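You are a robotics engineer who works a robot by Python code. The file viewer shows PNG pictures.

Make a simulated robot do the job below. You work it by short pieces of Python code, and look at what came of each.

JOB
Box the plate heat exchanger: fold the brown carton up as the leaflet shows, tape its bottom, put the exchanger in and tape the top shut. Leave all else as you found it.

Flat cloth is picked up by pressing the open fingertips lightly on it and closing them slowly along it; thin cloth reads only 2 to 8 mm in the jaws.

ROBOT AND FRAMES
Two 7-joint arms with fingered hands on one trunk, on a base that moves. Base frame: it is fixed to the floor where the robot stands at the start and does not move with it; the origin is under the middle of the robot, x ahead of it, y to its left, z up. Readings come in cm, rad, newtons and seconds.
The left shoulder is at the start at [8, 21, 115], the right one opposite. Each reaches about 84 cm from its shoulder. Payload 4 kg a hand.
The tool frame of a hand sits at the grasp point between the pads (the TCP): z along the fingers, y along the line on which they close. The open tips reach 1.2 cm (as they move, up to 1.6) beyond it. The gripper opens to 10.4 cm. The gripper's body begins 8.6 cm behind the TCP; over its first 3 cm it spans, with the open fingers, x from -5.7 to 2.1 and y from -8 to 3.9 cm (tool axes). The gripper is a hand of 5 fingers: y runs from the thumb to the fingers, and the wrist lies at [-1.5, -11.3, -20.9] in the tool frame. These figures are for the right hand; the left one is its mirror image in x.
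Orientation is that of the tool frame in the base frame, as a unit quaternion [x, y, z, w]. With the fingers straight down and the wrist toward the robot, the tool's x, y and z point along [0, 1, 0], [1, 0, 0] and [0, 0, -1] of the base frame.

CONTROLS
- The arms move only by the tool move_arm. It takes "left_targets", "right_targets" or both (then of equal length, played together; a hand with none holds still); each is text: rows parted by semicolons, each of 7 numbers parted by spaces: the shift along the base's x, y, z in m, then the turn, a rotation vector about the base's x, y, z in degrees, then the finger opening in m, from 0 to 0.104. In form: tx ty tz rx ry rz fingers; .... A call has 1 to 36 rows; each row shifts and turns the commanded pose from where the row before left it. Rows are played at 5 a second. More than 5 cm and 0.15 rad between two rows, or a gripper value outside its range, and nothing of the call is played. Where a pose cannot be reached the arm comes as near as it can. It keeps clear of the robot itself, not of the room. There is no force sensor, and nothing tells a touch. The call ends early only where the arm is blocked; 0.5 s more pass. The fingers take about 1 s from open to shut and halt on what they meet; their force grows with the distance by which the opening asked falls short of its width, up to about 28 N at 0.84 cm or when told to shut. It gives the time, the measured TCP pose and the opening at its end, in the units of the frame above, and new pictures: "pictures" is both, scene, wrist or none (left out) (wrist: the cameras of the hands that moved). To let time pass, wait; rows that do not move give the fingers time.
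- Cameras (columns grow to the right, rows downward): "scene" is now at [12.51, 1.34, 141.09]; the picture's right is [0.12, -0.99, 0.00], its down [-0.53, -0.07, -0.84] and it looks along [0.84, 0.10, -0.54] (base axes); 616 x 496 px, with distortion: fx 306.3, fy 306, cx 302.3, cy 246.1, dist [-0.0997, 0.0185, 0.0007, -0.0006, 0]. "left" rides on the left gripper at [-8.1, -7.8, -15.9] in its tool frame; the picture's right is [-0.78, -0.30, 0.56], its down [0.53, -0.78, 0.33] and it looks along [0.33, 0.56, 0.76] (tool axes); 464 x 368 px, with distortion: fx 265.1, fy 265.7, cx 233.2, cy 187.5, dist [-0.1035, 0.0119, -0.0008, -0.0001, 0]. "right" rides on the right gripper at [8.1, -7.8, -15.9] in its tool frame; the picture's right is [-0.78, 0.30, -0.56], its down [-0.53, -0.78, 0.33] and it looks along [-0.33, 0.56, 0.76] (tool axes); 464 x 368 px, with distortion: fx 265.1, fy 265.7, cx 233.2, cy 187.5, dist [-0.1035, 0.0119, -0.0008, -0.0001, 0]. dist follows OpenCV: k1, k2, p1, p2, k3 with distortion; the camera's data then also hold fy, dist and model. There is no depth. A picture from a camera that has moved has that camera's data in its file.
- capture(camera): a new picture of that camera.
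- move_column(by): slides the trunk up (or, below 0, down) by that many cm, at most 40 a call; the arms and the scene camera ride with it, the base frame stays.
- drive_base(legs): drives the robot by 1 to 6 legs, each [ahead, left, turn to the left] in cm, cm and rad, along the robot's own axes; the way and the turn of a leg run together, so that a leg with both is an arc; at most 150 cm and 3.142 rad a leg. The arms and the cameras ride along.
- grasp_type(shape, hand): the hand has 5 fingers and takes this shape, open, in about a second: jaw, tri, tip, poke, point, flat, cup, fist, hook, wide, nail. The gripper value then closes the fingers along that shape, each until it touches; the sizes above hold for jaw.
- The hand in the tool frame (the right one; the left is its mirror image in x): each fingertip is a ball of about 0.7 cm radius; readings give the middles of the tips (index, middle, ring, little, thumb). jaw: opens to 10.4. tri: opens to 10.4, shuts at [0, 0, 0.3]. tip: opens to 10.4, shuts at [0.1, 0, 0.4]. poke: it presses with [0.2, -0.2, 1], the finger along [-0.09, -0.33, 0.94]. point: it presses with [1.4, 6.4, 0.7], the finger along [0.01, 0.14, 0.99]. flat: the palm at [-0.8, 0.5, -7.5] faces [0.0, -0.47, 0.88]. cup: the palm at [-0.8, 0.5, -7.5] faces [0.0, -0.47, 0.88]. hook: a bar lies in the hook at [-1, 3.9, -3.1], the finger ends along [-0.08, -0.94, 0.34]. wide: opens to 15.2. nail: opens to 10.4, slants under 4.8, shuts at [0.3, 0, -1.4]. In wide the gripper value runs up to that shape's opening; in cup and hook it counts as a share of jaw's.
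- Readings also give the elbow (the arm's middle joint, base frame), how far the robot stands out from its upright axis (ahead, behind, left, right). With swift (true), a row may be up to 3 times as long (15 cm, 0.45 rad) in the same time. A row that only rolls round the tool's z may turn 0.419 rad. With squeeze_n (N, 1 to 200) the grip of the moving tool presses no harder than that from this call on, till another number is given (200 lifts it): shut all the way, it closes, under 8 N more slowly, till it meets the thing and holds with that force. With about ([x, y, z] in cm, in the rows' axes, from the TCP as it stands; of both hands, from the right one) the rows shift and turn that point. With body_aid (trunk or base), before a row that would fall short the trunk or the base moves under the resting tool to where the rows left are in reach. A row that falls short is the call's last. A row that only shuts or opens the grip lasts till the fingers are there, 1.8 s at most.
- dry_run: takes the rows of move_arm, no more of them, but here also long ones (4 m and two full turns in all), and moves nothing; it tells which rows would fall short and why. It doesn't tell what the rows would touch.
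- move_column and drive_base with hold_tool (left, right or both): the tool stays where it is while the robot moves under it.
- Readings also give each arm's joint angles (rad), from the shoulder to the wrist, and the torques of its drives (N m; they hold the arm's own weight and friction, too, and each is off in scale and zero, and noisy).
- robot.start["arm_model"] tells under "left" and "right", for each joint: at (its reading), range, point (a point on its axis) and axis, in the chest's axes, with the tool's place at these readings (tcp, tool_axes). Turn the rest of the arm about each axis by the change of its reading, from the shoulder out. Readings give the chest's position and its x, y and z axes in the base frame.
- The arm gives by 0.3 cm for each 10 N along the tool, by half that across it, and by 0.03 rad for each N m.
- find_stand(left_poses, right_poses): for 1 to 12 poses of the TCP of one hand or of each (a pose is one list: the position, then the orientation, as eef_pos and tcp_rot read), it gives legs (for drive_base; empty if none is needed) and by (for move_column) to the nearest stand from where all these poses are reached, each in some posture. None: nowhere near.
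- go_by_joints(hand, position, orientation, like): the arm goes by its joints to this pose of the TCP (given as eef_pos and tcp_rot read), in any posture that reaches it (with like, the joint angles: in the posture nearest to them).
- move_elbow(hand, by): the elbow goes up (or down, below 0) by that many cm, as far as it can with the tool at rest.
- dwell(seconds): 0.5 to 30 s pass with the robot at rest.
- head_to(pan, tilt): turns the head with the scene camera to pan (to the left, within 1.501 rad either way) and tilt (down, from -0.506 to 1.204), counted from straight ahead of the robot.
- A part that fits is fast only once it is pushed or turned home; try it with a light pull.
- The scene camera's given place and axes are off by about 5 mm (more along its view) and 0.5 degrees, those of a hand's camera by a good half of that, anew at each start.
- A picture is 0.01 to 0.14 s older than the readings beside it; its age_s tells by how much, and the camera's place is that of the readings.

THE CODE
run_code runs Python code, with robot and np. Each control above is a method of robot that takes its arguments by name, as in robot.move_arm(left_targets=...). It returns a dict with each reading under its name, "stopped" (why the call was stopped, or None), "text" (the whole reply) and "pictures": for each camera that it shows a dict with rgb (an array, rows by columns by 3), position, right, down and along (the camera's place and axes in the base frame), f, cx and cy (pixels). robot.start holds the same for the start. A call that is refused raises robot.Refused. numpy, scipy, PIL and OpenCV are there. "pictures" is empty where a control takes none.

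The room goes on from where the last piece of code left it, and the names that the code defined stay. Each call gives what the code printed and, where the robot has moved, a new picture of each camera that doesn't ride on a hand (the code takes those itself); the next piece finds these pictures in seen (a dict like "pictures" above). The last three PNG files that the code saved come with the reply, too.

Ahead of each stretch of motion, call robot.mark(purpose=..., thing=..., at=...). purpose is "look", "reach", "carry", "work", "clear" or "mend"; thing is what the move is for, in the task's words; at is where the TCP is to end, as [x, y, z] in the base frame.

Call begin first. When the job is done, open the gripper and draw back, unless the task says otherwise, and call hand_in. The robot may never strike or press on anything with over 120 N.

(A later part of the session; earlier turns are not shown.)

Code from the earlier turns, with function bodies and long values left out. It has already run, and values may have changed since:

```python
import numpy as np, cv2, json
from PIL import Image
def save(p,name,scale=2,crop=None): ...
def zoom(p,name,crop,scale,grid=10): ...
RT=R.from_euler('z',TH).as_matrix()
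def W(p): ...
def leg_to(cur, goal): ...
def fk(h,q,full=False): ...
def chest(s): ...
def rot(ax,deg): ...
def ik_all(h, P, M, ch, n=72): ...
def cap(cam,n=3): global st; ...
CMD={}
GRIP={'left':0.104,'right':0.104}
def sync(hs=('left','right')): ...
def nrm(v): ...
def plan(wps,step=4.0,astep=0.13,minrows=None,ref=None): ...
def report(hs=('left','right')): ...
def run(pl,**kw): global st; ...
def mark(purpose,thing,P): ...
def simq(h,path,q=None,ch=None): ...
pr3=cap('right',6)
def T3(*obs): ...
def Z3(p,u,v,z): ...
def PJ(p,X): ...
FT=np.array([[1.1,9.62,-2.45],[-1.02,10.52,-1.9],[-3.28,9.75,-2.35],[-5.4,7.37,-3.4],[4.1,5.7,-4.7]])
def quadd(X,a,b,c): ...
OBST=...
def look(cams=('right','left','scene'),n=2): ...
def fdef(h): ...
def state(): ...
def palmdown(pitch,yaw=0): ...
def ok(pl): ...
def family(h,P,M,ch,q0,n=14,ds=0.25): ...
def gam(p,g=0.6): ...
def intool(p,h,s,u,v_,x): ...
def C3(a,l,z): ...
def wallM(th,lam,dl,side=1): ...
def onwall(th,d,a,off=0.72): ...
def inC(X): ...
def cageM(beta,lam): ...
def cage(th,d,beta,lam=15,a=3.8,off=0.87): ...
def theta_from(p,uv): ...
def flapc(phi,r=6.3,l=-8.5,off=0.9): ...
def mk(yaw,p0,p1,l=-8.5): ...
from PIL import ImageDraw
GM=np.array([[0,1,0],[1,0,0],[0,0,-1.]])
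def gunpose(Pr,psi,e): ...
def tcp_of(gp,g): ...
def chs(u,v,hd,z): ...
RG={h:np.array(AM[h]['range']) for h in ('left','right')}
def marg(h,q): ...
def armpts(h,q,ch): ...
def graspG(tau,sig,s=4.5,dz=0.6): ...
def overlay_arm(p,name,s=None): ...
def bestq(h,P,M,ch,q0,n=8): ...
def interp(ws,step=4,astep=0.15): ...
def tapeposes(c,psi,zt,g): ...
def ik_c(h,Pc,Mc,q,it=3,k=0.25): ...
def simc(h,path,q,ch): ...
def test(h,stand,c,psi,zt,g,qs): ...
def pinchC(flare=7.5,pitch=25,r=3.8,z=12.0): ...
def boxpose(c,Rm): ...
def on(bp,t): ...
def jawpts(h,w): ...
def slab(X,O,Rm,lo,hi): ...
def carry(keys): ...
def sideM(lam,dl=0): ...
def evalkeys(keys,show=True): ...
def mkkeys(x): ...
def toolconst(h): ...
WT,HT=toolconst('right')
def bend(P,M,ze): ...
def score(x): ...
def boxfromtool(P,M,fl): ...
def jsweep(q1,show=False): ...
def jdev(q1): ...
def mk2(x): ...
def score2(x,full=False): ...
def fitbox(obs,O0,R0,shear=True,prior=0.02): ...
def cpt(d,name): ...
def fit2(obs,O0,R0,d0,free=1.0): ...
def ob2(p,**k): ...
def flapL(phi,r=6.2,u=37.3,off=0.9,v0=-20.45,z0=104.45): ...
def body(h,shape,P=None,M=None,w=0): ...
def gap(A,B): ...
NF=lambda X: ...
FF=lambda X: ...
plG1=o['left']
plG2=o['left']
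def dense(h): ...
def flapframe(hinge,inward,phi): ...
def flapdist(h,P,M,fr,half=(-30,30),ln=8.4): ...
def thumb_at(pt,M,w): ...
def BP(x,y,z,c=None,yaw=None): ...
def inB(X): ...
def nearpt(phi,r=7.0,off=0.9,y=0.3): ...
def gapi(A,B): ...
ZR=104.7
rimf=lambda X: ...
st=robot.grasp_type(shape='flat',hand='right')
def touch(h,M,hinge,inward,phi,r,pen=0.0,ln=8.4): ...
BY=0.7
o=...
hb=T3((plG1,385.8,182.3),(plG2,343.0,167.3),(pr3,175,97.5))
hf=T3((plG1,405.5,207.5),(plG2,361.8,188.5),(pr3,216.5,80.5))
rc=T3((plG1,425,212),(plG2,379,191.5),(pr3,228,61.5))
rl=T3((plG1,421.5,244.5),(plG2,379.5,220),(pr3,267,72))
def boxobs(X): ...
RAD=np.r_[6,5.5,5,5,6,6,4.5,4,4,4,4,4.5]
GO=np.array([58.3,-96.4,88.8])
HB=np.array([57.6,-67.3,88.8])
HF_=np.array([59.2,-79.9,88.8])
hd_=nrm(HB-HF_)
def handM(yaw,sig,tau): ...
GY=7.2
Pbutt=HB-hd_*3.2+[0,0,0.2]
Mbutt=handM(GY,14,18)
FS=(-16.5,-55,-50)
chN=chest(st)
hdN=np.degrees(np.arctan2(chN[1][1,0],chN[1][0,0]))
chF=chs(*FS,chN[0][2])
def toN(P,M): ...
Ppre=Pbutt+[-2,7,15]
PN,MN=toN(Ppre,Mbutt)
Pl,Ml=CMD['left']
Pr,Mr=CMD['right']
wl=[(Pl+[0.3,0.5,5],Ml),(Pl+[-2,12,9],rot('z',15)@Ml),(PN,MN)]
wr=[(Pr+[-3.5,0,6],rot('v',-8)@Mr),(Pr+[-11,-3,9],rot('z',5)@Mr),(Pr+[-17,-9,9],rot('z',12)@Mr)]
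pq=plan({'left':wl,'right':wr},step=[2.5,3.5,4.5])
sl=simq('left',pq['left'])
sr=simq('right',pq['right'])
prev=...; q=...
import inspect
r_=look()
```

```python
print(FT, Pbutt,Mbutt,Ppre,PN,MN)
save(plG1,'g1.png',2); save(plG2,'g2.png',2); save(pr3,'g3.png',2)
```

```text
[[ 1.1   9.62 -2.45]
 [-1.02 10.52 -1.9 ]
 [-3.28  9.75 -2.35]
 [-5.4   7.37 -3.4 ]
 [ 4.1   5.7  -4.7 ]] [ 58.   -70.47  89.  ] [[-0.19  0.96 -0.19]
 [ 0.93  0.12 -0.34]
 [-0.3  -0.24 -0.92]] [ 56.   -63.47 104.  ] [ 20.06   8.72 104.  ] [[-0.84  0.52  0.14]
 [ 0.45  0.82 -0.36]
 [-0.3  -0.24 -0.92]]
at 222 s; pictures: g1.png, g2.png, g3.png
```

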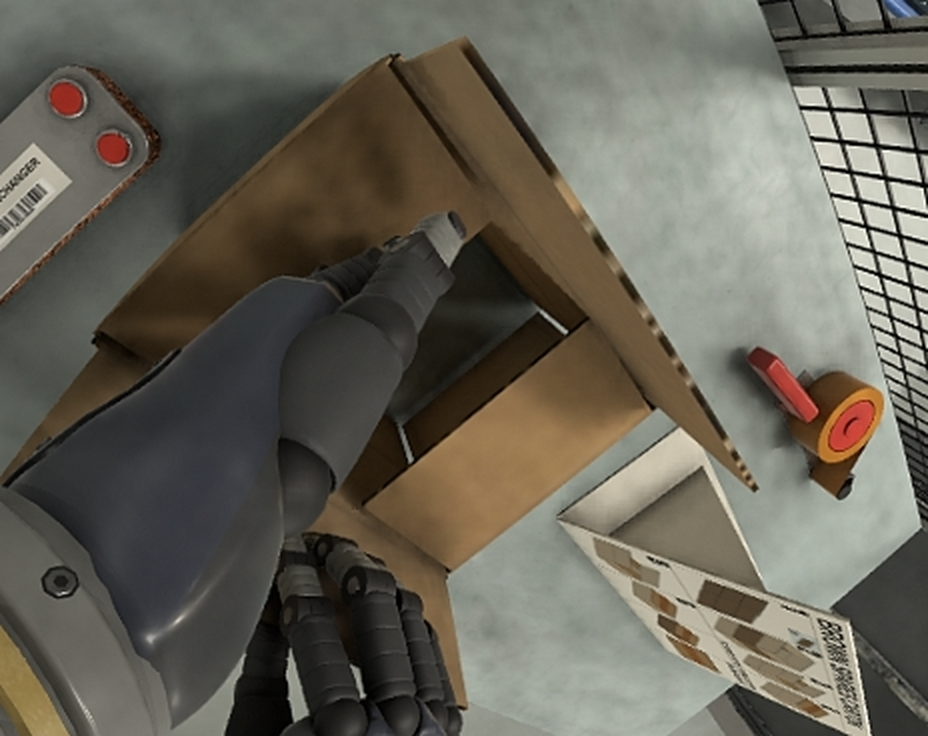

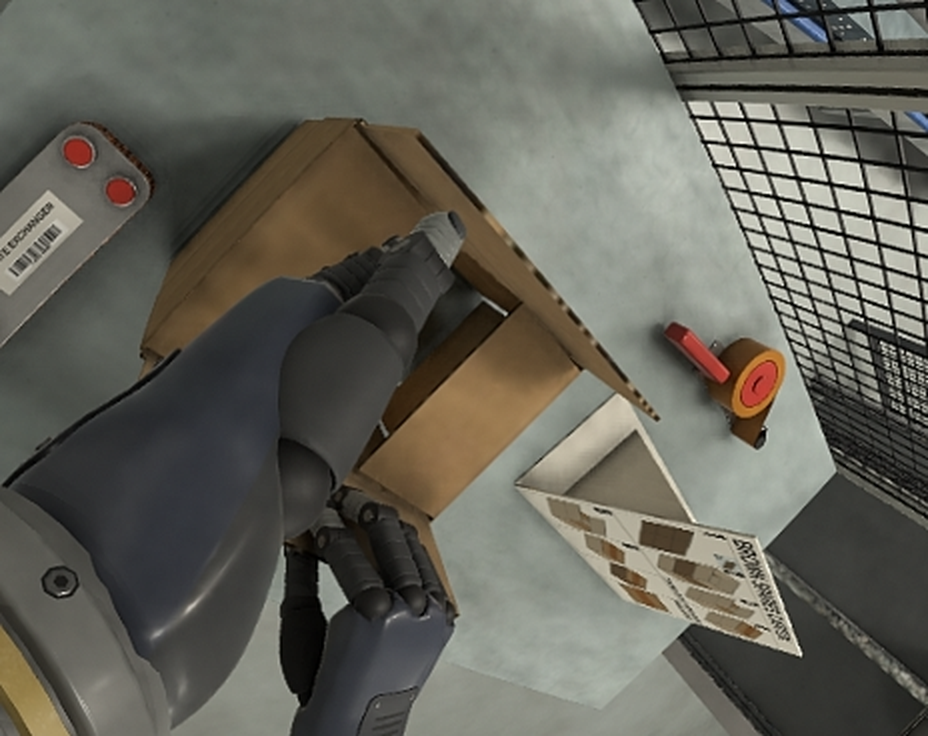

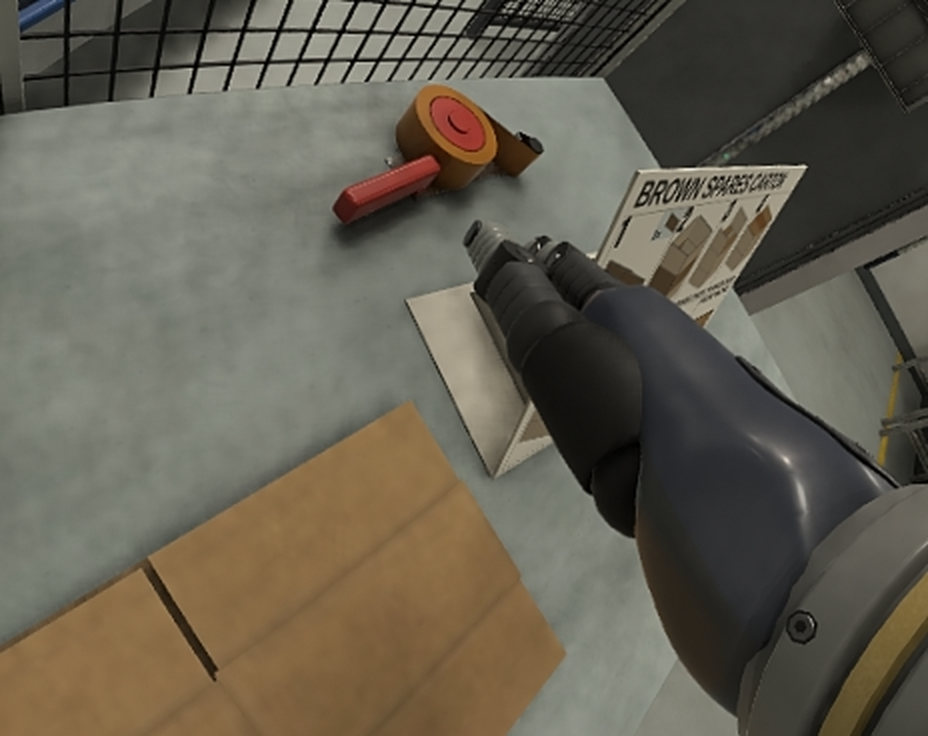

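```python
zoom(pr3,'g3.png',(155,30,285,125),8,0)
zoom(plG1,'g1.png',(360,160,455,260),9,0)
s_=cap('scene',6); zoom(s_,'s.png',(355,155,535,275),6,0)
```

```text
at 222 s; pictures: g3.png, g1.png, s.png
```

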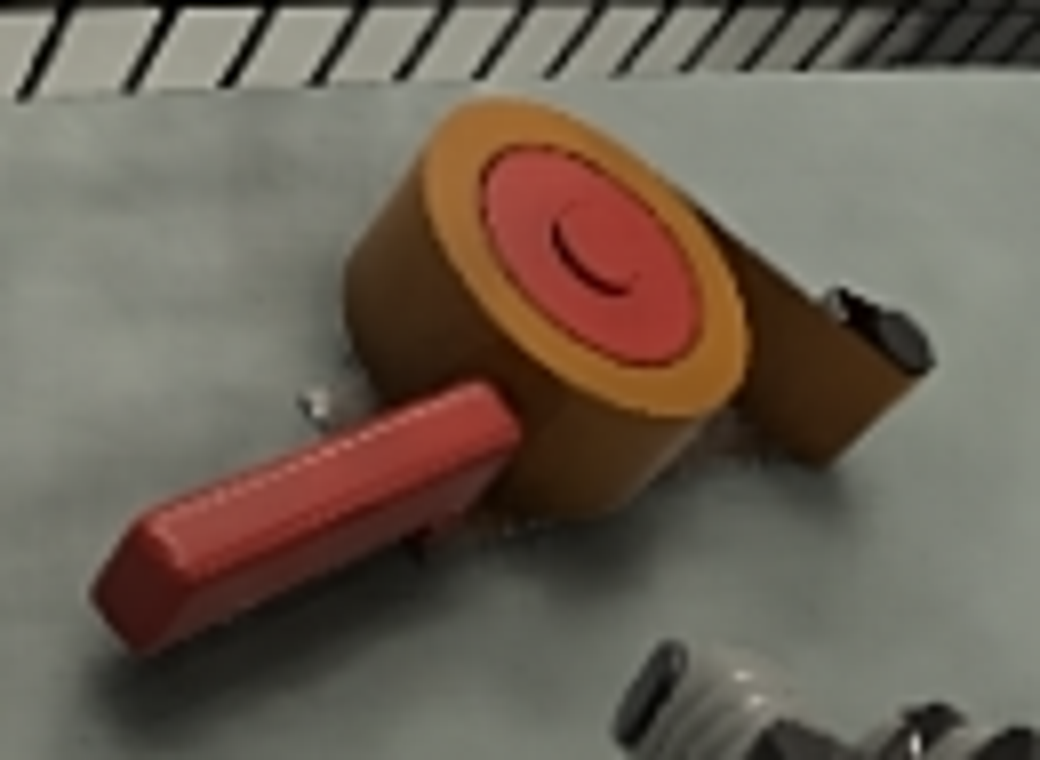

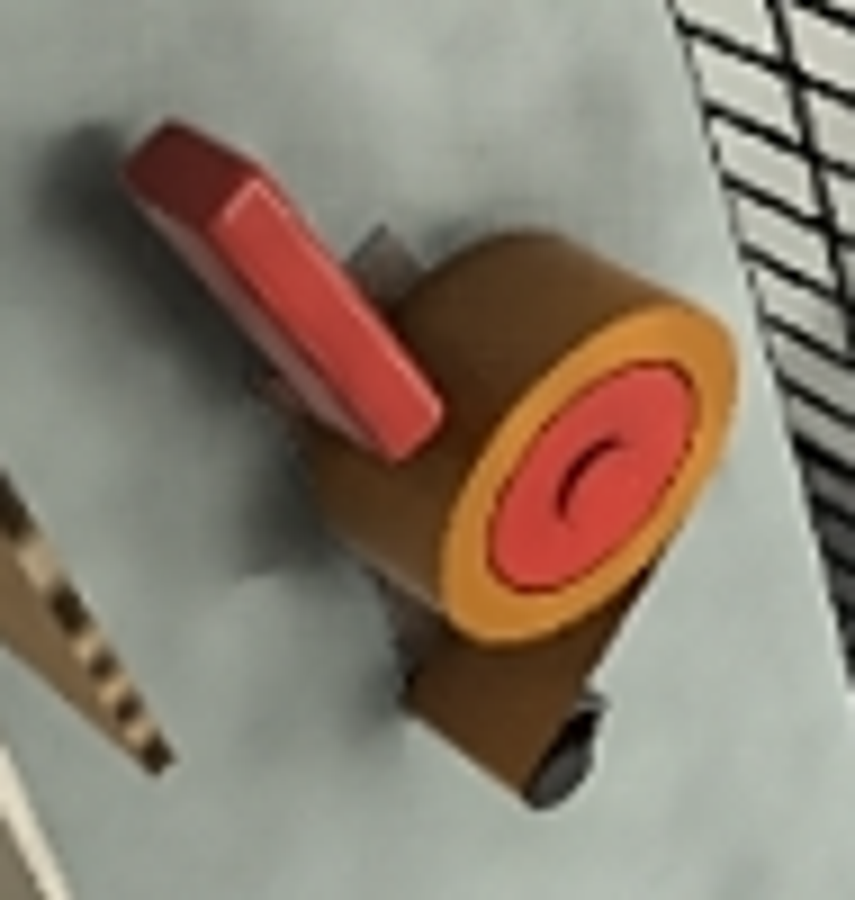

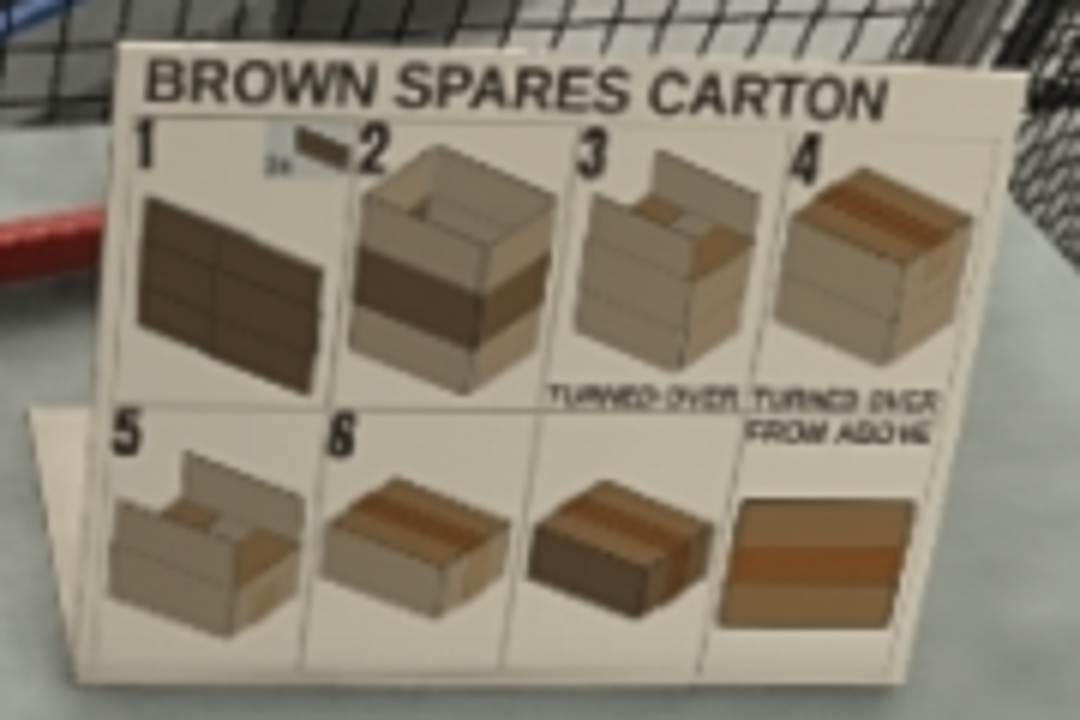

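```python
print(chF, chN, FS, hdN)
print(RG['left'])
for nm_,P_,M_ in (('pre',Ppre,Mbutt),('butt',Pbutt,Mbutt),('drag',Pbutt+np.array([-3.5,15,0.3]),Mbutt)):
    print(nm_)
    sols=ik_all('left',P_,M_,chF,n=30)
    seenq=[]
    for q in sols:
        if any(np.abs(q-x).max()<0.5 for x in seenq): continue
        seenq.append(q)
        A=armpts('left',q,chF)
        print(q.round(2),'elb',A[4].round(1),'marg',round(marg('left',q),2),'box',round((boxobs(A)-RAD).min(),1),'leaf',round((OBST['leaflet'](A)-RAD).min(),1))
print([ (p[0].round(1)) for p in pq['left']])
print([ (p[0].round(1)) for p in pq['right']])
```

```text
(array([-16.5 , -55.  , 132.73]), array([[ 0.64,  0.77,  0.  ],
       [-0.77,  0.64,  0.  ],
       [ 0.  ,  0.  ,  1.  ]])) (array([-32.66, -41.77, 132.73]), array([[ 1.  , -0.01,  0.  ],
       [ 0.01,  1.  ,  0.  ],
       [-0.  , -0.  ,  1.  ]])) (-16.5, -55, -50) 0.4332608663604921
[[-1.87  1.87]
 [-1.15  2.16]
 [-2.57  2.57]
 [ 0.03  2.57]
 [-2.86  2.86]
 [-2.01  2.01]
 [-3.    3.  ]]
pre
[ 1.02  1.95 -2.55  1.28  2.2  -0.42  1.05] elb [ 31.1 -42.5 145.6] marg 0.02 box 17.6 leaf 14.7
[-1.87 -1.12  1.94  1.28 -2.27  1.29 -2.13] elb [ 28.3 -35.4 119.1] marg 0.0 box 2.8 leaf 14.7
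[ 0.91  0.81 -0.4   1.28  0.34 -1.54  0.66] elb [ 24.8 -46.  110.8] marg 0.47 box -2.8 leaf 14.2
[0.04 1.26 1.41 1.28 2.28 1.3  2.96] elb [ 22.  -70.  123.3] marg 0.04 box 17.1 leaf 11.5
[ 0.33  1.95  2.54  1.28 -1.85 -0.56 -0.38] elb [ 27.1 -62.6 145.5] marg 0.02 box 17.6 leaf 14.7
[ 0.88  0.8  -0.34  1.28 -2.84  1.54 -2.51] elb [ 24.6 -46.8 110.5] marg 0.02 box -2.5 leaf 14.1
[ 1.02  1.95 -2.55  1.28 -0.95  0.42 -2.09] elb [ 31.1 -42.4 145.5] marg 0.02 box 17.6 leaf 14.7
[ 0.26  0.89  0.74  1.28  2.8   1.53 -2.98] elb [ 22.  -61.6 112.9] marg 0.02 box 11.2 leaf 10.9
[ 1.27  1.65 -1.96  1.28 -1.63  0.79 -1.9 ] elb [ 31.2 -34.4 136.1] marg 0.51 box 16.0 leaf 14.7
[ 1.2   0.99 -0.97  1.28  0.7  -1.39  0.91] elb [ 27.1 -38.2 115.5] marg 0.62 box -0.8 leaf 14.7
[ 0.14  1.01  1.01  1.28 -0.53 -1.47  0.02] elb [ 21.7 -65.4 116. ] marg 0.54 box 14.5 leaf 10.6
[0.31 1.94 2.51 1.28 1.32 0.58 2.75] elb [ 26.9 -63.1 145.2] marg 0.05 box 17.6 leaf 14.7
butt
[ 0.78  1.47 -2.56  0.79  2.05 -0.38  1.14] elb [ 34.4 -49.3 131.5] marg 0.0 box 12.2 leaf 4.9
[ 0.81  0.81 -0.68  0.79  0.42 -1.01  0.81] elb [ 25.3 -47.5 111.1] marg 0.76 box -2.6 leaf 4.9
[0.22 1.4  2.31 0.8  1.58 0.54 3.  ] elb [ 27.2 -66.8 129. ] marg 0.0 box 16.5 leaf 2.4
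[ 0.73  0.78 -0.45  0.79 -2.85  1.03 -2.41] elb [ 24.1 -49.5 110.2] marg 0.01 box -0.6 leaf 4.8
[ 0.78  1.47 -2.55  0.79 -1.11  0.38 -1.99] elb [ 34.4 -49.2 131.4] marg 0.02 box 12.1 leaf 4.9
[ 0.16  0.91  1.05  0.79  2.6   0.98 -2.93] elb [ 20.9 -63.8 113.6] marg 0.08 box 13.7 leaf 2.1
[ 0.14  0.95  1.18  0.8  -0.63 -0.95  0.16] elb [ 21.  -65.  114.8] marg 0.76 box 14.7 leaf 1.8
[ 0.6   0.75 -0.13  0.8   0.12 -1.05  0.62] elb [ 22.8 -52.5 109.5] marg 0.76 box 2.1 leaf 4.3
drag
[-1.67 -0.81  1.88  1.15 -2.39  1.01 -2.41] elb [ 21.  -33.9 111.7] marg 0.2 box -3.0 leaf 16.8
[ 0.21  1.13  1.78  1.15 -0.74 -1.01 -0.55] elb [ 24.8 -65.9 120.5] marg 0.79 box 4.4 leaf 10.8
[0.2  0.88 1.39 1.15 2.68 1.15 2.82] elb [ 21.3 -63.3 113.5] marg 0.18 box 4.0 leaf 11.6
[ 0.51  1.57  2.56  1.15 -1.31 -0.55 -0.94] elb [ 32.1 -59.2 134.5] marg 0.0 box 4.4 leaf 14.6
[ 0.99  0.53 -0.22  1.15 -2.86  1.21 -2.81] elb [ 17.8 -45.6 105.9] marg 0.0 box -3.1 leaf 16.8
[ 1.19  1.57 -2.57  1.15 -1.31  0.22 -2.04] elb [ 32.5 -37.1 134.5] marg 0.0 box 4.4 leaf 16.8
[ 1.45  1.27 -1.98  1.15 -1.9   0.62 -2.07] elb [ 27.7 -30.3 124.7] marg 0.42 box 2.4 leaf 16.8
[ 1.3   0.62 -0.78  1.15  0.5  -1.14  0.52] elb [ 18.7 -39.6 107.6] marg 0.57 box -4.0 leaf 16.8
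[-1.65 -1.15  1.34  1.15 -2.03  0.73 -2.15] elb [ 25.8 -30.  121.1] marg 0.0 box 1.1 leaf 16.8
[ 0.74  0.52  0.18  1.15  0.13 -1.24  0.2 ] elb [ 17.6 -49.7 105.9] marg 0.77 box -0.8 leaf 16.6
[ 0.23  0.81  1.25  1.15 -0.37 -1.18 -0.24] elb [ 20.3 -61.8 111.6] marg 0.82 box 3.4 leaf 12.2
[-1.7  -0.75  2.    1.15  0.68 -1.05  0.67] elb [ 20.2 -35.3 110.4] marg 0.17 box -3.7 leaf 16.8
[0.51 1.57 2.57 1.15 1.83 0.55 2.21] elb [ 32.1 -59.1 134.5] marg 0.0 box 4.4 leaf 14.6
[-1.65 -1.13  1.36  1.15  1.09 -0.75  0.98] elb [ 25.5 -30.  120.5] marg 0.02 box 0.9 leaf 16.8
[array([ 33.3, -33. , 106. ]), array([ 33.4, -32.9, 107.3]), array([ 33.4, -32.7, 108.5]), array([ 33.4, -32.5, 109.6]), array([ 33.2, -31.2, 110.9]), array([ 32.6, -28.2, 112.2]), array([ 31.9, -24.5, 113.2]), array([ 31.1, -21. , 113.6]), array([ 30.3, -17.9, 113.5]), array([ 29.4, -14.8, 113.3]), array([ 28.4, -11.6, 112.8]), array([ 27.2,  -8.4, 112.1]), array([ 26. ,  -5.1, 111.1]), array([ 24.7,  -1.8, 109.8]), array([ 23.2,   1.7, 108.2]), array([ 21.7,   5.2, 106.3]), array([ 20.1,   8.7, 104. ])]
[array([ 22.4, -34.3, 101. ]), array([ 21.6, -34.3, 102.7]), array([ 20.6, -34.3, 104.1]), array([ 19.5, -34.3, 105.2]), array([ 17.8, -34.6, 106.3]), array([ 15.7, -35.5, 107.2]), array([ 13.5, -36.4, 108. ]), array([ 12. , -37.3, 108.2]), array([ 10.9, -38. , 108.2]), array([ 10. , -38.7, 108.2]), array([  9. , -39.4, 108.2]), array([  8.2, -40.1, 108.2]), array([  7.4, -40.8, 108.2]), array([  6.8, -41.4, 108.2]), array([  6.4, -42.1, 108.2]), array([  6.1, -42.7, 108.2]), array([  6. , -43.3, 108.2])]
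at 222 s; pictures: none, as the robot has not moved
```

```python
print([ (w[0].round(1), w[2] if len(w)>2 else None) for w in wl])
print([ (w[0].round(1), w[2] if len(w)>2 else None) for w in wr])
def arcpose(a,b,t):
    # a,b: (u,v,hd deg); constant-twist arc
    lg=leg_to([a[0],a[1],np.radians(a[2])],[b[0],b[1],np.radians(b[2])]); th=lg[2]*t
    k=t if abs(th)<1e-6 else t*np.sin(th/2)/(th/2); A=rot('z',a[2]+np.degrees(th)/2)
    d=A@np.array([lg[0],lg[1],0])*k
    return a[0]+d[0],a[1]+d[1],a[2]+np.degrees(th)
def clr(h,q,ch):
    A=armpts(h,q,ch); return (boxobs(A)-RAD).min(),(OBST['leaflet'](A)-RAD).min()
def trial(FS_,Pp_,dragv=(-3.5,15,0.3),verbose=False):
    chF_=chs(FS_[0],FS_[1],FS_[2],chN[0][2]); A=rot('z',hdN-FS_[2]); PN_=chN[0]+A@(Pp_-chF_[0]); MN_=A@Mbutt
    w_=[wl[0],wl[1],(PN_,MN_)] if len(wl)<=3 else wl[:2]+[(PN_,MN_)]
    p=plan({'left':w_},step=4,astep=0.13)['left']; s=simq('left',p); q=s[-1][0]
    c1=min(clr('left',x[0],chN)[0] for x in s)
    c2=[clr('left',q,chs(*arcpose((chN[0][0],chN[0][1],hdN),FS_,t),chN[0][2])) for t in np.linspace(0,1,12)]
    s2=simq('left',interp([(Pp_,Mbutt),(Pbutt+[0,0,6],Mbutt),(Pbutt,Mbutt)],3),q,chF_); c3=[clr('left',x[0],chF_) for x in s2]
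    s3=simq('left',interp([(Pbutt,Mbutt),(Pbutt+np.array(dragv),Mbutt)],3),s2[-1][0],chF_); c4=[clr('left',x[0],chF_) for x in s3]
    print(FS_,Pp_,'q',q.round(2),'ret %.1f'%c1,'drive',np.min(c2,0).round(1),'appr',np.min(c3,0).round(1),'drag',np.min(c4,0).round(1),'elb',s2[-1][2].round(0),s3[-1][2].round(0),'e %.2f'%max(x[1] for x in s+s2+s3))
for FS_ in ((-16.5,-55,-50),(-16.5,-59,-50),(-16.5,-62,-50),(-16.5,-62,-40),(-16.5,-65,-35),(-16.5,-58,-60)):
    for Pp_ in (np.array([56,-63.5,104.]),np.array([56,-60,111.]),np.array([60,-60,111.])):
        trial(FS_,Pp_)
```

```text
[(array([ 33.4, -32.5, 109.6]), None), (array([ 31.1, -21. , 113.6]), None), (array([ 20.1,   8.7, 104. ]), None)]
[(array([ 19.5, -34.3, 105.2]), None), (array([ 12. , -37.3, 108.2]), None), (array([  6. , -43.3, 108.2]), None)]
(-16.5, -55, -50) [ 56.  -63.5 104. ] q [ 0.85  0.79 -0.29  1.28  0.28 -1.55  0.61] ret 15.1 drive [-2.1 14.1] appr [-1.5  4.6] drag [-3.5  6.3] elb [ 24. -51. 110.] [ 18. -45. 106.] e 0.00
(-16.5, -55, -50) [ 56. -60. 111.] q [ 0.9   0.92 -0.25  1.33  0.32 -1.73  0.57] ret 15.1 drive [-3.  19.1] appr [-3.2  4.5] drag [-3.4  6.3] elb [ 24. -51. 110.] [ 18. -45. 106.] e 0.00
(-16.5, -55, -50) [ 60. -60. 111.] q [ 0.89  1.02 -0.24  1.12  0.33 -1.63  0.53] ret 15.1 drive [-0.8 19. ] appr [-2.4  4.5] drag [-3.4  6.3] elb [ 24. -51. 110.] [ 18. -45. 106.] e 0.00
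(-16.5, -59, -50) [ 56.  -63.5 104. ] q [ 0.93  0.77 -0.27  1.31  0.3  -1.57  0.53] ret 15.1 drive [-1.8 13.4] appr [0.6 4.1] drag [-1.5  6.2] elb [ 23. -53. 109.] [ 18. -48. 106.] e 0.00
(-16.5, -59, -50) [ 56. -60. 111.] q [ 0.98  0.9  -0.22  1.35  0.35 -1.75  0.49] ret 15.1 drive [-2.1 18.1] appr [-1.6  4.1] drag [-1.5  6.2] elb [ 23. -53. 109.] [ 18. -48. 106.] e 0.00
(-16.5, -59, -50) [ 60. -60. 111.] q [ 0.96  1.01 -0.22  1.14  0.35 -1.65  0.46] ret 15.1 drive [-1. 18.] appr [-0.8  4.1] drag [-1.5  6.2] elb [ 23. -53. 109.] [ 18. -48. 106.] e 0.00
(-16.5, -62, -50) [ 56.  -63.5 104. ] q [ 0.98  0.76 -0.25  1.32  0.32 -1.58  0.46] ret 15.1 drive [-1.5 12.9] appr [2.1 3.8] drag [-0.6  5.9] elb [ 22. -55. 108.] [ 18. -50. 106.] e 0.00
(-16.5, -62, -50) [ 56. -60. 111.] q [ 1.04  0.9  -0.21  1.35  0.36 -1.76  0.42] ret 15.1 drive [-1.9 17.4] appr [0.1 3.8] drag [-0.5  5.9] elb [ 22. -55. 108.] [ 18. -50. 106.] e 0.00
(-16.5, -62, -50) [ 60. -60. 111.] q [ 1.02  1.01 -0.21  1.14  0.37 -1.66  0.4 ] ret 15.1 drive [-1.  17.2] appr [0.6 3.8] drag [-0.5  5.9] elb [ 22. -55. 108.] [ 18. -50. 106.] e 0.00
(-16.5, -62, -40) [ 56.  -63.5 104. ] q [ 0.76  0.83 -0.32  1.22  0.33 -1.53  0.55] ret 15.1 drive [-0.7 13.9] appr [0.2 4.2] drag [-2.2  6.3] elb [ 23. -53. 110.] [ 18. -47. 107.] e 0.00
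(-16.5, -62, -40) [ 56. -60. 111.] q [ 0.82  0.95 -0.27  1.27  0.38 -1.7   0.51] ret 15.1 drive [-1.4 18.9] appr [-1.3  4.2] drag [-2.2  6.3] elb [ 23. -53. 110.] [ 17. -47. 107.] e 0.00
(-16.5, -62, -40) [ 60. -60. 111.] q [ 0.79  1.06 -0.27  1.05  0.39 -1.6   0.47] ret 15.1 drive [ 0.5 18.7] appr [-0.5  4.2] drag [-2.2  6.3] elb [ 23. -53. 110.] [ 17. -47. 107.] e 0.00
(-16.5, -65, -35) [ 56.  -63.5 104. ] q [ 0.71  0.85 -0.33  1.18  0.36 -1.51  0.52] ret 15.1 drive [-0.  13.8] appr [1.1 4.1] drag [-1.8  6.1] elb [ 22. -53. 111.] [ 17. -48. 108.] e 0.00
(-16.5, -65, -35) [ 56. -60. 111.] q [ 0.76  0.98 -0.29  1.21  0.41 -1.68  0.48] ret 15.1 drive [-0.4 18.9] appr [-0.3  4.1] drag [-1.7  6.1] elb [ 22. -54. 111.] [ 17. -48. 108.] e 0.00
(-16.5, -65, -35) [ 60. -60. 111.] q [ 0.73  1.09 -0.28  0.98  0.41 -1.57  0.44] ret 15.1 drive [ 1.5 18.8] appr [0.6 4.1] drag [-1.7  6.1] elb [ 22. -54. 111.] [ 17. -48. 108.] e 0.00
(-16.5, -58, -60) [ 56.  -63.5 104. ] q [ 1.12  0.73 -0.2   1.37  0.28 -1.61  0.45] ret 15.1 drive [-2.2 12.6] appr [2.2 3.8] drag [-0.4  5.8] elb [ 22. -55. 108.] [ 18. -51. 106.] e 0.00
(-16.5, -58, -60) [ 56. -60. 111.] q [ 1.18  0.87 -0.16  1.4   0.33 -1.79  0.41] ret 15.1 drive [-2.9 16.9] appr [0.4 3.7] drag [-0.4  5.8] elb [ 22. -55. 108.] [ 18. -51. 106.] e 0.00
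(-16.5, -58, -60) [ 60. -60. 111.] q [ 1.16  0.98 -0.16  1.19  0.33 -1.69  0.39] ret 15.1 drive [-1.9 16.6] appr [0.7 3.7] drag [-0.4  5.8] elb [ 22. -55. 108.] [ 18. -51. 106.] e 0.00
at 222 s; pictures: none, as the robot has not moved
```

```python
for tau_ in (18,24):
    Mbutt=handM(GY,14,tau_); print('tau',tau_)
    for FS_ in ((-16.5,-68,-35),(-16.5,-72,-35),(-16.5,-72,-28),(-16.5,-76,-28),(-16.5,-76,-20),(-16.5,-80,-15)):
        for Pp_ in (np.array([56,-63.5,104.]),np.array([58,-62,109.]),):
            trial(FS_,Pp_,(-2.5,12,0.3))
```

```text
tau 18
(-16.5, -68, -35) [ 56.  -63.5 104. ] q [ 0.76  0.85 -0.31  1.18  0.38 -1.52  0.46] ret 15.1 drive [ 0.2 13.3] appr [2.7 3.8] drag [1.2 5.7] elb [ 22. -55. 110.] [ 18. -51. 108.] e 0.00
(-16.5, -68, -35) [ 58. -62. 109.] q [ 0.77  0.99 -0.29  1.1   0.41 -1.59  0.43] ret 15.1 drive [ 0.3 16.2] appr [1.6 3.8] drag [1.2 5.7] elb [ 22. -55. 110.] [ 18. -51. 108.] e 0.00
(-16.5, -72, -35) [ 56.  -63.5 104. ] q [ 0.84  0.85 -0.29  1.18  0.4  -1.53  0.37] ret 15.1 drive [ 1.2 12.6] appr [4.9 3.3] drag [2.6 5.3] elb [ 21. -58. 110.] [ 18. -53. 108.] e 0.00
(-16.5, -72, -35) [ 58. -62. 109.] q [ 0.84  1.   -0.26  1.09  0.43 -1.6   0.35] ret 15.1 drive [ 0.9 15.3] appr [3.7 3.3] drag [2.6 5.3] elb [ 21. -58. 110.] [ 18. -54. 108.] e 0.00
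(-16.5, -72, -28) [ 56.  -63.5 104. ] q [ 0.68  0.9  -0.33  1.09  0.42 -1.48  0.41] ret 15.1 drive [ 1.7 13.3] appr [4.  3.6] drag [1.8 5.5] elb [ 22. -57. 112.] [ 18. -52. 109.] e 0.00
(-16.5, -72, -28) [ 58. -62. 109.] q [ 0.68  1.05 -0.3   1.    0.45 -1.54  0.39] ret 15.1 drive [ 2.  16.3] appr [3.3 3.6] drag [1.9 5.5] elb [ 22. -57. 112.] [ 18. -52. 109.] e 0.00
(-16.5, -76, -28) [ 56.  -63.5 104. ] q [ 0.75  0.91 -0.31  1.08  0.44 -1.49  0.33] ret 15.1 drive [ 2.7 12.7] appr [6.2 3.2] drag [2.9 5.1] elb [ 21. -59. 111.] [ 18. -54. 110.] e 0.00
(-16.5, -76, -28) [ 58. -62. 109.] q [ 0.74  1.06 -0.28  0.98  0.47 -1.55  0.31] ret 15.1 drive [ 2.8 15.5] appr [5.3 3.1] drag [2.9 5.1] elb [ 21. -59. 111.] [ 18. -54. 110.] e 0.00
(-16.5, -76, -20) [ 56.  -63.5 104. ] q [ 0.56  0.98 -0.35  0.96  0.46 -1.42  0.37] ret 15.1 drive [ 3.6 13.5] appr [5.7 3.3] drag [2.4 5.2] elb [ 21. -58. 114.] [ 18. -53. 112.] e 0.01
(-16.5, -76, -20) [ 58. -62. 109.] q [ 0.56  1.13 -0.32  0.85  0.49 -1.48  0.34] ret 15.1 drive [ 4.5 16.7] appr [5.6 3.3] drag [2.4 5.2] elb [ 21. -58. 114.] [ 18. -53. 112.] e 0.01
(-16.5, -80, -15) [ 56.  -63.5 104. ] q [ 0.51  1.04 -0.35  0.84  0.5  -1.38  0.3 ] ret 15.1 drive [ 5.1 13.3] appr [8.  2.8] drag [3.2 4.9] elb [ 21. -61. 116.] [ 19. -55. 114.] e 0.01
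(-16.5, -80, -15) [ 58. -62. 109.] q [ 0.5   1.19 -0.33  0.71  0.52 -1.42  0.26] ret 15.1 drive [ 6.8 16.7] appr [8.2 2.8] drag [3.2 4.9] elb [ 21. -61. 116.] [ 19. -55. 114.] e 0.01
tau 24
(-16.5, -68, -35) [ 56.  -63.5 104. ] q [ 0.77  0.81 -0.26  1.2   0.43 -1.49  0.45] ret 15.1 drive [ 0.1 14.2] appr [2.7 5.2] drag [0.3 7.3] elb [ 21. -55. 110.] [ 18. -51. 108.] e 0.00
(-16.5, -68, -35) [ 58. -62. 109.] q [ 0.78  0.96 -0.23  1.12  0.46 -1.56  0.44] ret 15.1 drive [ 0.2 16.8] appr [1.5 5.2] drag [0.4 7.3] elb [ 21. -55. 110.] [ 18. -51. 108.] e 0.00
(-16.5, -72, -35) [ 56.  -63.5 104. ] q [ 0.85  0.82 -0.23  1.19  0.46 -1.51  0.36] ret 15.1 drive [ 1.  13.4] appr [4.9 4.8] drag [1.3 6.8] elb [ 20. -58. 109.] [ 18. -54. 108.] e 0.00
(-16.5, -72, -35) [ 58. -62. 109.] q [ 0.85  0.97 -0.21  1.1   0.48 -1.58  0.35] ret 15.1 drive [ 0.8 15.8] appr [3.7 4.8] drag [1.3 6.8] elb [ 20. -58. 109.] [ 18. -54. 108.] e 0.00
(-16.5, -72, -28) [ 56.  -63.5 104. ] q [ 0.69  0.87 -0.27  1.11  0.47 -1.45  0.41] ret 15.1 drive [ 1.4 14.1] appr [4.3 5. ] drag [0.6 7.1] elb [ 21. -56. 111.] [ 18. -52. 109.] e 0.00
(-16.5, -72, -28) [ 58. -62. 109.] q [ 0.69  1.01 -0.25  1.02  0.5  -1.52  0.39] ret 15.1 drive [ 1.8 16.9] appr [3.1 5. ] drag [0.7 7.1] elb [ 21. -56. 111.] [ 18. -52. 109.] e 0.00
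(-16.5, -76, -28) [ 56.  -63.5 104. ] q [ 0.76  0.88 -0.25  1.09  0.5  -1.47  0.32] ret 15.1 drive [ 2.3 13.5] appr [6.3 4.6] drag [1.5 6.6] elb [ 20. -59. 111.] [ 18. -54. 110.] e 0.00
(-16.5, -76, -28) [ 58. -62. 109.] q [ 0.76  1.03 -0.23  0.99  0.52 -1.53  0.31] ret 15.1 drive [ 2.7 16. ] appr [5.2 4.6] drag [1.6 6.6] elb [ 20. -59. 111.] [ 18. -54. 110.] e 0.00
(-16.5, -76, -20) [ 56.  -63.5 104. ] q [ 0.58  0.95 -0.29  0.97  0.52 -1.4   0.36] ret 15.1 drive [ 3.2 14.2] appr [5.8 4.8] drag [1.  6.8] elb [ 21. -58. 113.] [ 18. -53. 111.] e 0.01
(-16.5, -76, -20) [ 58. -62. 109.] q [ 0.58  1.1  -0.27  0.86  0.54 -1.46  0.34] ret 15.1 drive [ 4.1 17.2] appr [5.3 4.8] drag [1.  6.8] elb [ 21. -58. 113.] [ 18. -53. 111.] e 0.01
(-16.5, -80, -15) [ 56.  -63.5 104. ] q [ 0.52  1.01 -0.29  0.85  0.56 -1.37  0.29] ret 15.1 drive [ 4.5 14.1] appr [7.7 4.4] drag [1.7 6.5] elb [ 21. -60. 115.] [ 18. -55. 114.] e 0.01
(-16.5, -80, -15) [ 58. -62. 109.] q [ 0.52  1.17 -0.27  0.72  0.57 -1.41  0.26] ret 15.1 drive [ 6.4 17.2] appr [7.8 4.4] drag [1.7 6.4] elb [ 21. -60. 115.] [ 18. -55. 114.] e 0.01
at 222 s; pictures: none, as the robot has not moved
```

```python
FS=(-16.5,-79,-17); chF=chs(FS[0],FS[1],FS[2],chN[0][2]); Mbutt=handM(GY,14,20); Ppre=np.array([57,-62.5,106.5])
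trial(FS,Ppre,(-2.5,12,0.3))
PN,MN=toN(Ppre,Mbutt); print(PN)
wl=[wl[0],wl[1],(PN,MN)]
wr=[wr[0],wr[1],(np.array([4,-46,108.]),wr[2][1])]
pq=plan({'left':wl,'right':wr},step=4,astep=0.13)
frF=flapframe(BP(8.6,0,ZR),-rot('z',BY)@[1,0,0],52)
print([round(flapdist('left',p[0],p[1],frF,half=(-12,12)),1) for p in pq['left']])
print([round(gap(body('left','flat',a[0],a[1]),body('right','flat',b[0],b[1])),1) for a,b in zip(pq['left'],pq['right'])])
print([x[0].round(2) for x in simq('right',pq['right'])][-1])
if ok(pq):
    mark('clear','carton',PN); run(pq)
    st=robot.grasp_type(shape='jaw',hand='left'); GRIP['left']=0.104
    r_=look(('left','right'))
```

```text
(-16.5, -79, -17) [ 57.  -62.5 106.5] q [ 0.55  1.08 -0.32  0.83  0.52 -1.42  0.29] ret 15.1 drive [ 5.3 15.3] appr [7.  3.5] drag [2.5 5.5] elb [ 21. -60. 115.] [ 18. -54. 113.] e 0.01
[ 32.52  -4.01 106.5 ]
[np.float64(2.0), np.float64(3.7), np.float64(4.6), np.float64(5.1), np.float64(5.3), np.float64(5.7), np.float64(7.0), np.float64(8.3), np.float64(10.8), np.float64(14.1), np.float64(17.7)]
[6.4, 7.4, 8.7, 10.4, 13.3, 16.8, 20.4, 23.8, 27.9, 32.7, 38.2]
[ 1.14  0.55 -1.98  2.4  -0.11 -1.34  0.72]
dry [11, 11] every row is in reach
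left fingertips at the last pose, as now bent (base frame): [[88.9, 51.2, 106.8], [87.9, 53.0, 105.3], [85.6, 53.9, 105.2], [82.4, 54.1, 106.1], [88.0, 47.6, 110.7]]
right fingertips at the last pose, as now bent (base frame): [[75.2, 1.1, 113.7], [77.5, 0.2, 113.6], [78.3, -2.0, 113.8], [78.1, -5.3, 114.1], [69.9, 0.0, 114.5]]
left tcp [ 32.32  -4.07 106.59] err [-0.2  -0.06  0.09] rot [-0.12 -0.15  0.08] w 0.0 elbow [ -3.86  -6.9  116.5 ] q [0.543, 1.065, -0.297, 0.864, 0.503, -1.438, 0.293]
right tcp [  3.9  -45.86 108.  ] err [-0.1   0.14  0.  ] rot [-0.05 -0.15 -0.13] w 0.0 elbow [-18.4  -79.28 108.82] q [1.108, 0.616, -1.99, 2.416, -0.106, -1.349, 0.794]
at 226 s; pictures: scene, l.png, r.png
```

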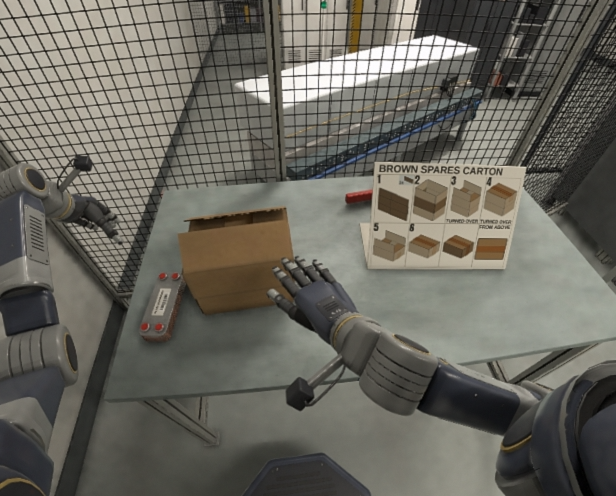

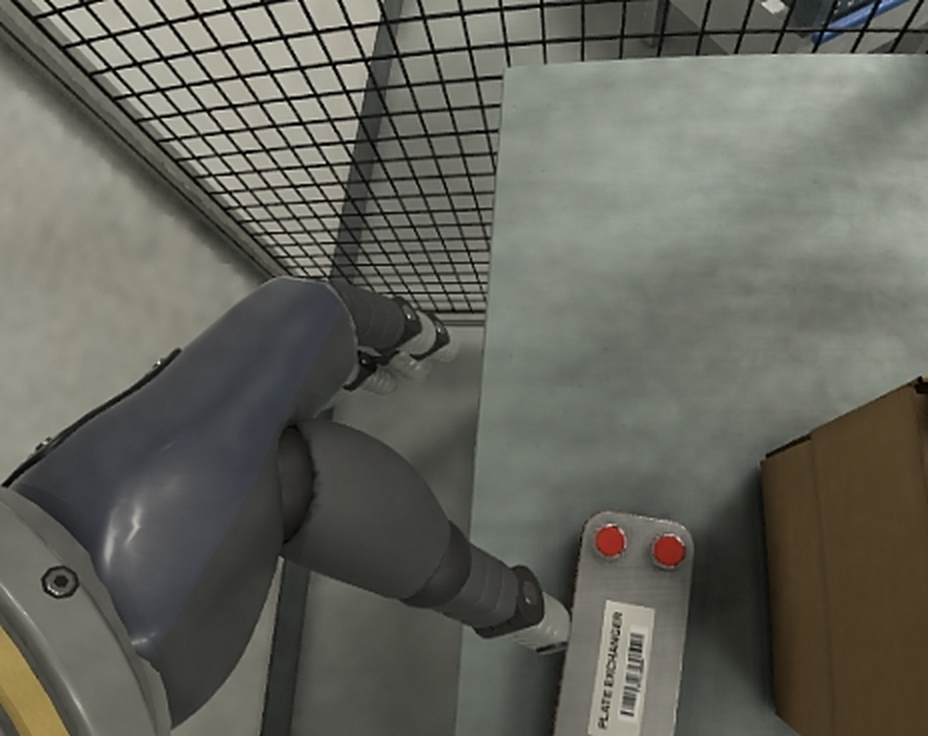

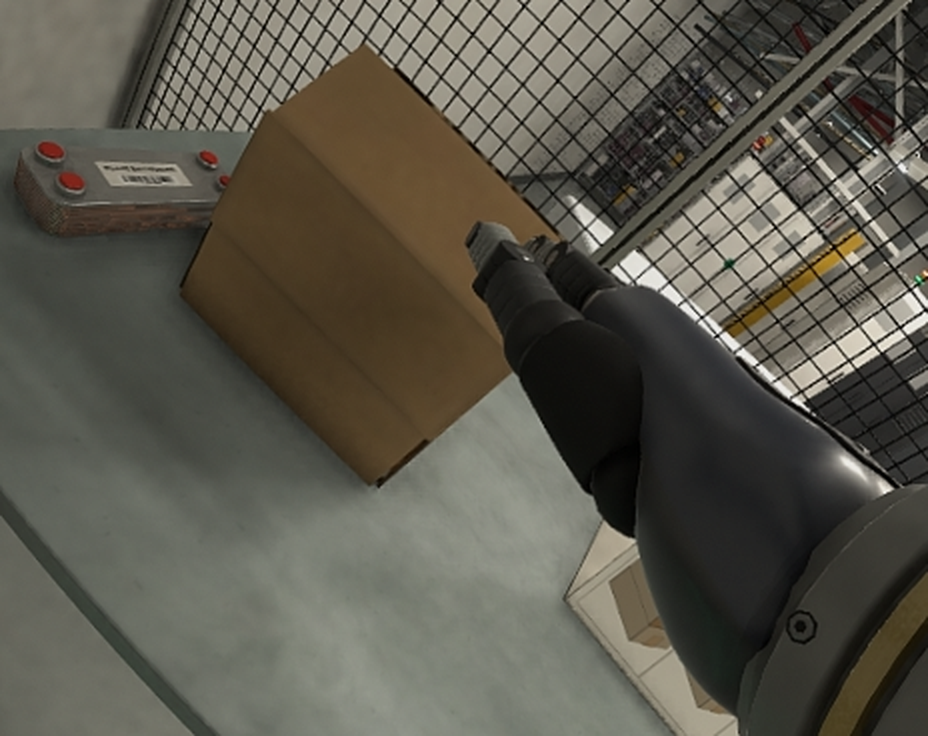

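```python
def drivecheck(stops,shapes={'left':'jaw','right':'flat'},extra=None,n=14):
    c0,R0=chest(st); a=(c0[0],c0[1],np.degrees(np.arctan2(R0[1,0],R0[0,0]))); out={}
    for b in stops:
        for t in np.linspace(0,1,n):
            ch=chs(*arcpose(a,b,t),c0[2])
            for h in ('left','right'):
                B=body(h,shapes[h],w=GRIP[h])
                if extra is not None and h=='left': B=np.r_[B,extra]
                X=(B[:,:3]-c0)@R0@ch[1].T+ch[0]
                A=armpts(h,np.array(st[h+'_joint angles']),ch)
                for k,f in (('box',boxobs),('leaf',OBST['leaflet'])):
                    out[h+k]=min(out.get(h+k,99),(f(X)-B[:,3]).min()); out[h+'arm'+k]=min(out.get(h+'arm'+k,99),(f(A)-RAD).min())
        a=b
    print(stops,{k:round(float(v),1) for k,v in out.items()})
drivecheck([FS])
for mid in ((-20,-46,-6),(-18,-48,-8),(-20,-50,-10),(-17,-45,-3),(-20,-42,-8),(-17,-50,-4)):
    drivecheck([mid,FS])
print(st['robot x, y, heading'])
```

```text
[(-16.5, -79, -17)] {'leftbox': -0.8, 'leftarmbox': 5.1, 'leftleaf': 9.8, 'leftarmleaf': 15.3, 'rightbox': 11.9, 'rightarmbox': 36.7, 'rightleaf': 12.0, 'rightarmleaf': 36.7}
[(-20, -46, -6), (-16.5, -79, -17)] {'leftbox': 3.8, 'leftarmbox': 4.1, 'leftleaf': 9.8, 'leftarmleaf': 15.3, 'rightbox': 6.9, 'rightarmbox': 30.2, 'rightleaf': 12.0, 'rightarmleaf': 36.7}
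[(-18, -48, -8), (-16.5, -79, -17)] {'leftbox': 3.8, 'leftarmbox': 3.8, 'leftleaf': 9.8, 'leftarmleaf': 15.3, 'rightbox': 8.0, 'rightarmbox': 30.4, 'rightleaf': 12.0, 'rightarmleaf': 36.4}
[(-20, -50, -10), (-16.5, -79, -17)] {'leftbox': 2.3, 'leftarmbox': 4.1, 'leftleaf': 9.8, 'leftarmleaf': 15.3, 'rightbox': 10.2, 'rightarmbox': 33.5, 'rightleaf': 12.0, 'rightarmleaf': 36.7}
[(-17, -45, -3), (-16.5, -79, -17)] {'leftbox': 5.7, 'leftarmbox': 3.7, 'leftleaf': 9.8, 'leftarmleaf': 15.3, 'rightbox': 3.4, 'rightarmbox': 26.7, 'rightleaf': 11.9, 'rightarmleaf': 33.3}
[(-20, -42, -8), (-16.5, -79, -17)] {'leftbox': 4.8, 'leftarmbox': 4.0, 'leftleaf': 9.8, 'leftarmleaf': 15.3, 'rightbox': 5.6, 'rightarmbox': 29.3, 'rightleaf': 12.0, 'rightarmleaf': 36.7}
[(-17, -50, -4), (-16.5, -79, -17)] {'leftbox': 4.5, 'leftarmbox': 3.8, 'leftleaf': 9.8, 'leftarmleaf': 15.3, 'rightbox': 6.9, 'rightarmbox': 29.4, 'rightleaf': 11.9, 'rightarmleaf': 33.3}
[34.1, -14.9, 0.372]
at 226 s; pictures: none, as the robot has not moved
```

```python
def basepose(s): 
    x=W([s[0],s[1],0]); return [x[0],x[1],np.arctan2(RT[1,0],RT[0,0])+np.radians(s[2])]
print(basepose((chest(st)[0][0],chest(st)[0][1],hdN)), st['robot x, y, heading'])
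def drive(stops):
    global st
    c0,R0=chest(st); a=basepose((c0[0],c0[1],np.degrees(np.arctan2(R0[1,0],R0[0,0])))); legs=[]
    for s in stops:
        b=basepose(s); legs.append(leg_to(a,b)); a=b
    st=robot.drive_base(legs=legs); sync(); c0,R0=chest(st)
    print('legs',np.round(legs,2).tolist(),'stopped',st['stopped'],'chest',c0.round(2),'hd',round(np.degrees(np.arctan2(R0[1,0],R0[0,0])),2)); report()
drivecheck([(-18.5,-47,-6),FS])
mark('reach','tape gun',Ppre)
drive([(-18.5,-47,-6),FS])
r_=look(('left',),4); plG3=r_['left']
```

```text
[np.float64(34.39999999999999), np.float64(-14.560000000000016), np.float64(0.37408097155684294)] [34.1, -14.9, 0.372]
[(-18.5, -47, -6), (-16.5, -79, -17)] {'leftbox': 4.8, 'leftarmbox': 3.9, 'leftleaf': 9.8, 'leftarmleaf': 15.3, 'rightbox': 6.7, 'rightarmbox': 29.6, 'rightleaf': 12.0, 'rightarmleaf': 35.9}
legs [[14.47, -4.6, -0.11], [8.35, -31.01, -0.19]] stopped None chest [-16.41 -78.53 132.79] hd -16.87
left tcp [ 57.07 -61.88 106.57] err [0. 0. 0.] rot [0. 0. 0.] w 9.74 elbow [ 21.5  -53.79 116.24] q [0.543, 1.065, -0.297, 0.866, 0.503, -1.438, 0.293]
right tcp [ 17.31 -93.39 107.98] err [0. 0. 0.] rot [0. 0. 0.] w 0.0 elbow [ -13.87 -118.93  108.82] q [1.108, 0.616, -1.99, 2.416, -0.106, -1.349, 0.794]
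at 231 s; pictures: scene, l.png
```

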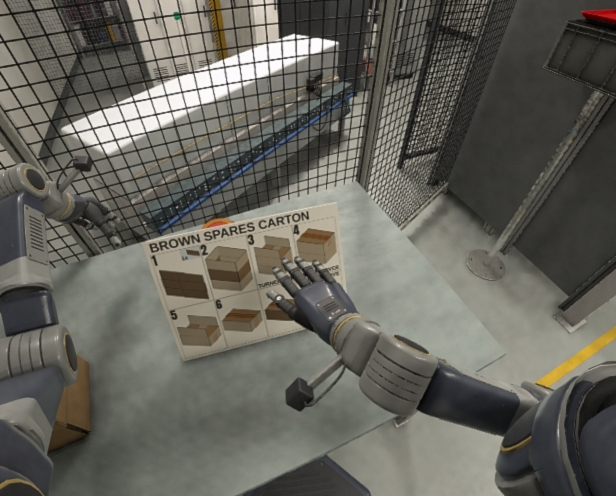

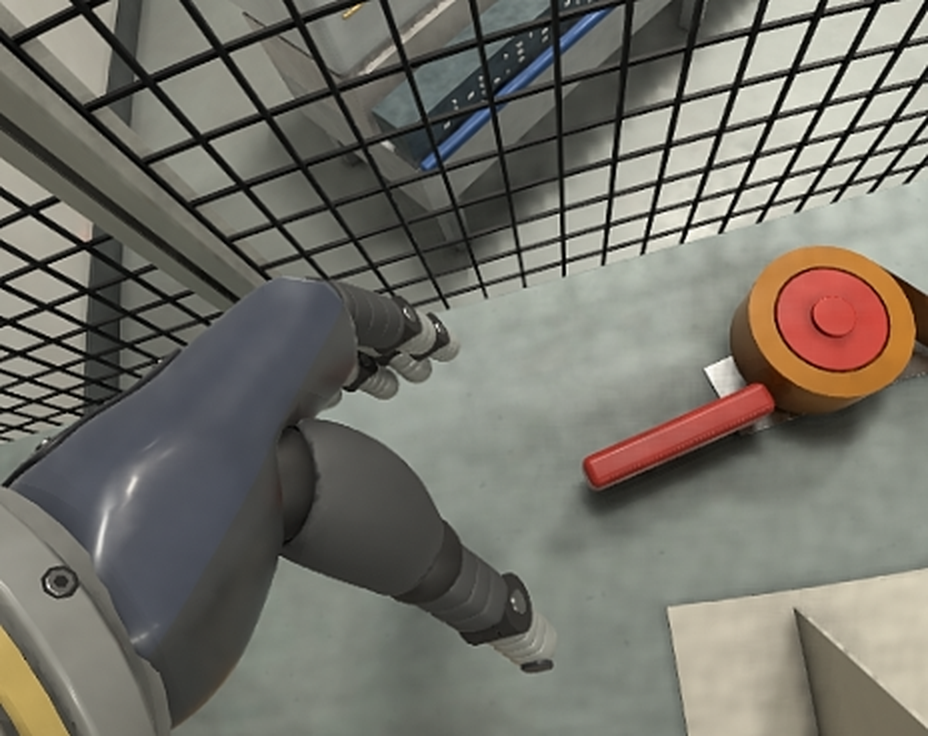

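```python
zoom(plG3,'g1.png',(280,110,464,260),6,10)
def gunlines(O,G):
    L=[]
    for z in (-2.5,2.5):
        L.append([O+G@[10.9+5.3*np.cos(a),4.8+5.3*np.sin(a),z] for a in np.linspace(0,2*np.pi,40)])
        L.append([O+G@[1.25*np.cos(a),1.25*np.sin(a),z] for a in np.linspace(0,2*np.pi,20)])
    a=np.array([16.2,1.7,0]); b=np.array([28.7,0,0]); d=nrm(b-a); n=np.array([-d[1],d[0],0])
    for z in (-1.5,1.5):
        L.append([O+G@(p+np.array([0,0,z])) for p in (a+n,b+n,b-n,a-n,a+n)])
    return L
def overlay(p,L,name,crop=None,scale=3,col=(0,255,0)):
    im=Image.fromarray(p['rgb']); crop=crop or (0,0,im.width,im.height)
    im=im.crop(crop); im=im.resize((int(im.width*scale),int(im.height*scale)),Image.BICUBIC); d=ImageDraw.Draw(im)
    for l in L:
        l=np.array(l); l=np.concatenate([np.linspace(a,b,4) for a,b in zip(l[:-1],l[1:])]) if len(l)>1 else l
        uv=PJ(p,l); d.line([((u-crop[0]+.5)*scale,(v-crop[1]+.5)*scale) for u,v in uv],fill=col)
    im.save(name)
print(GM,GO)
overlay(plG3,gunlines(GO,GM),'g2.png',(280,110,464,260),6)
```

```text
[[ 0.  1.  0.]
 [ 1.  0.  0.]
 [ 0.  0. -1.]] [ 58.3 -96.4  88.8]
at 231 s; pictures: g1.png, g2.png
```

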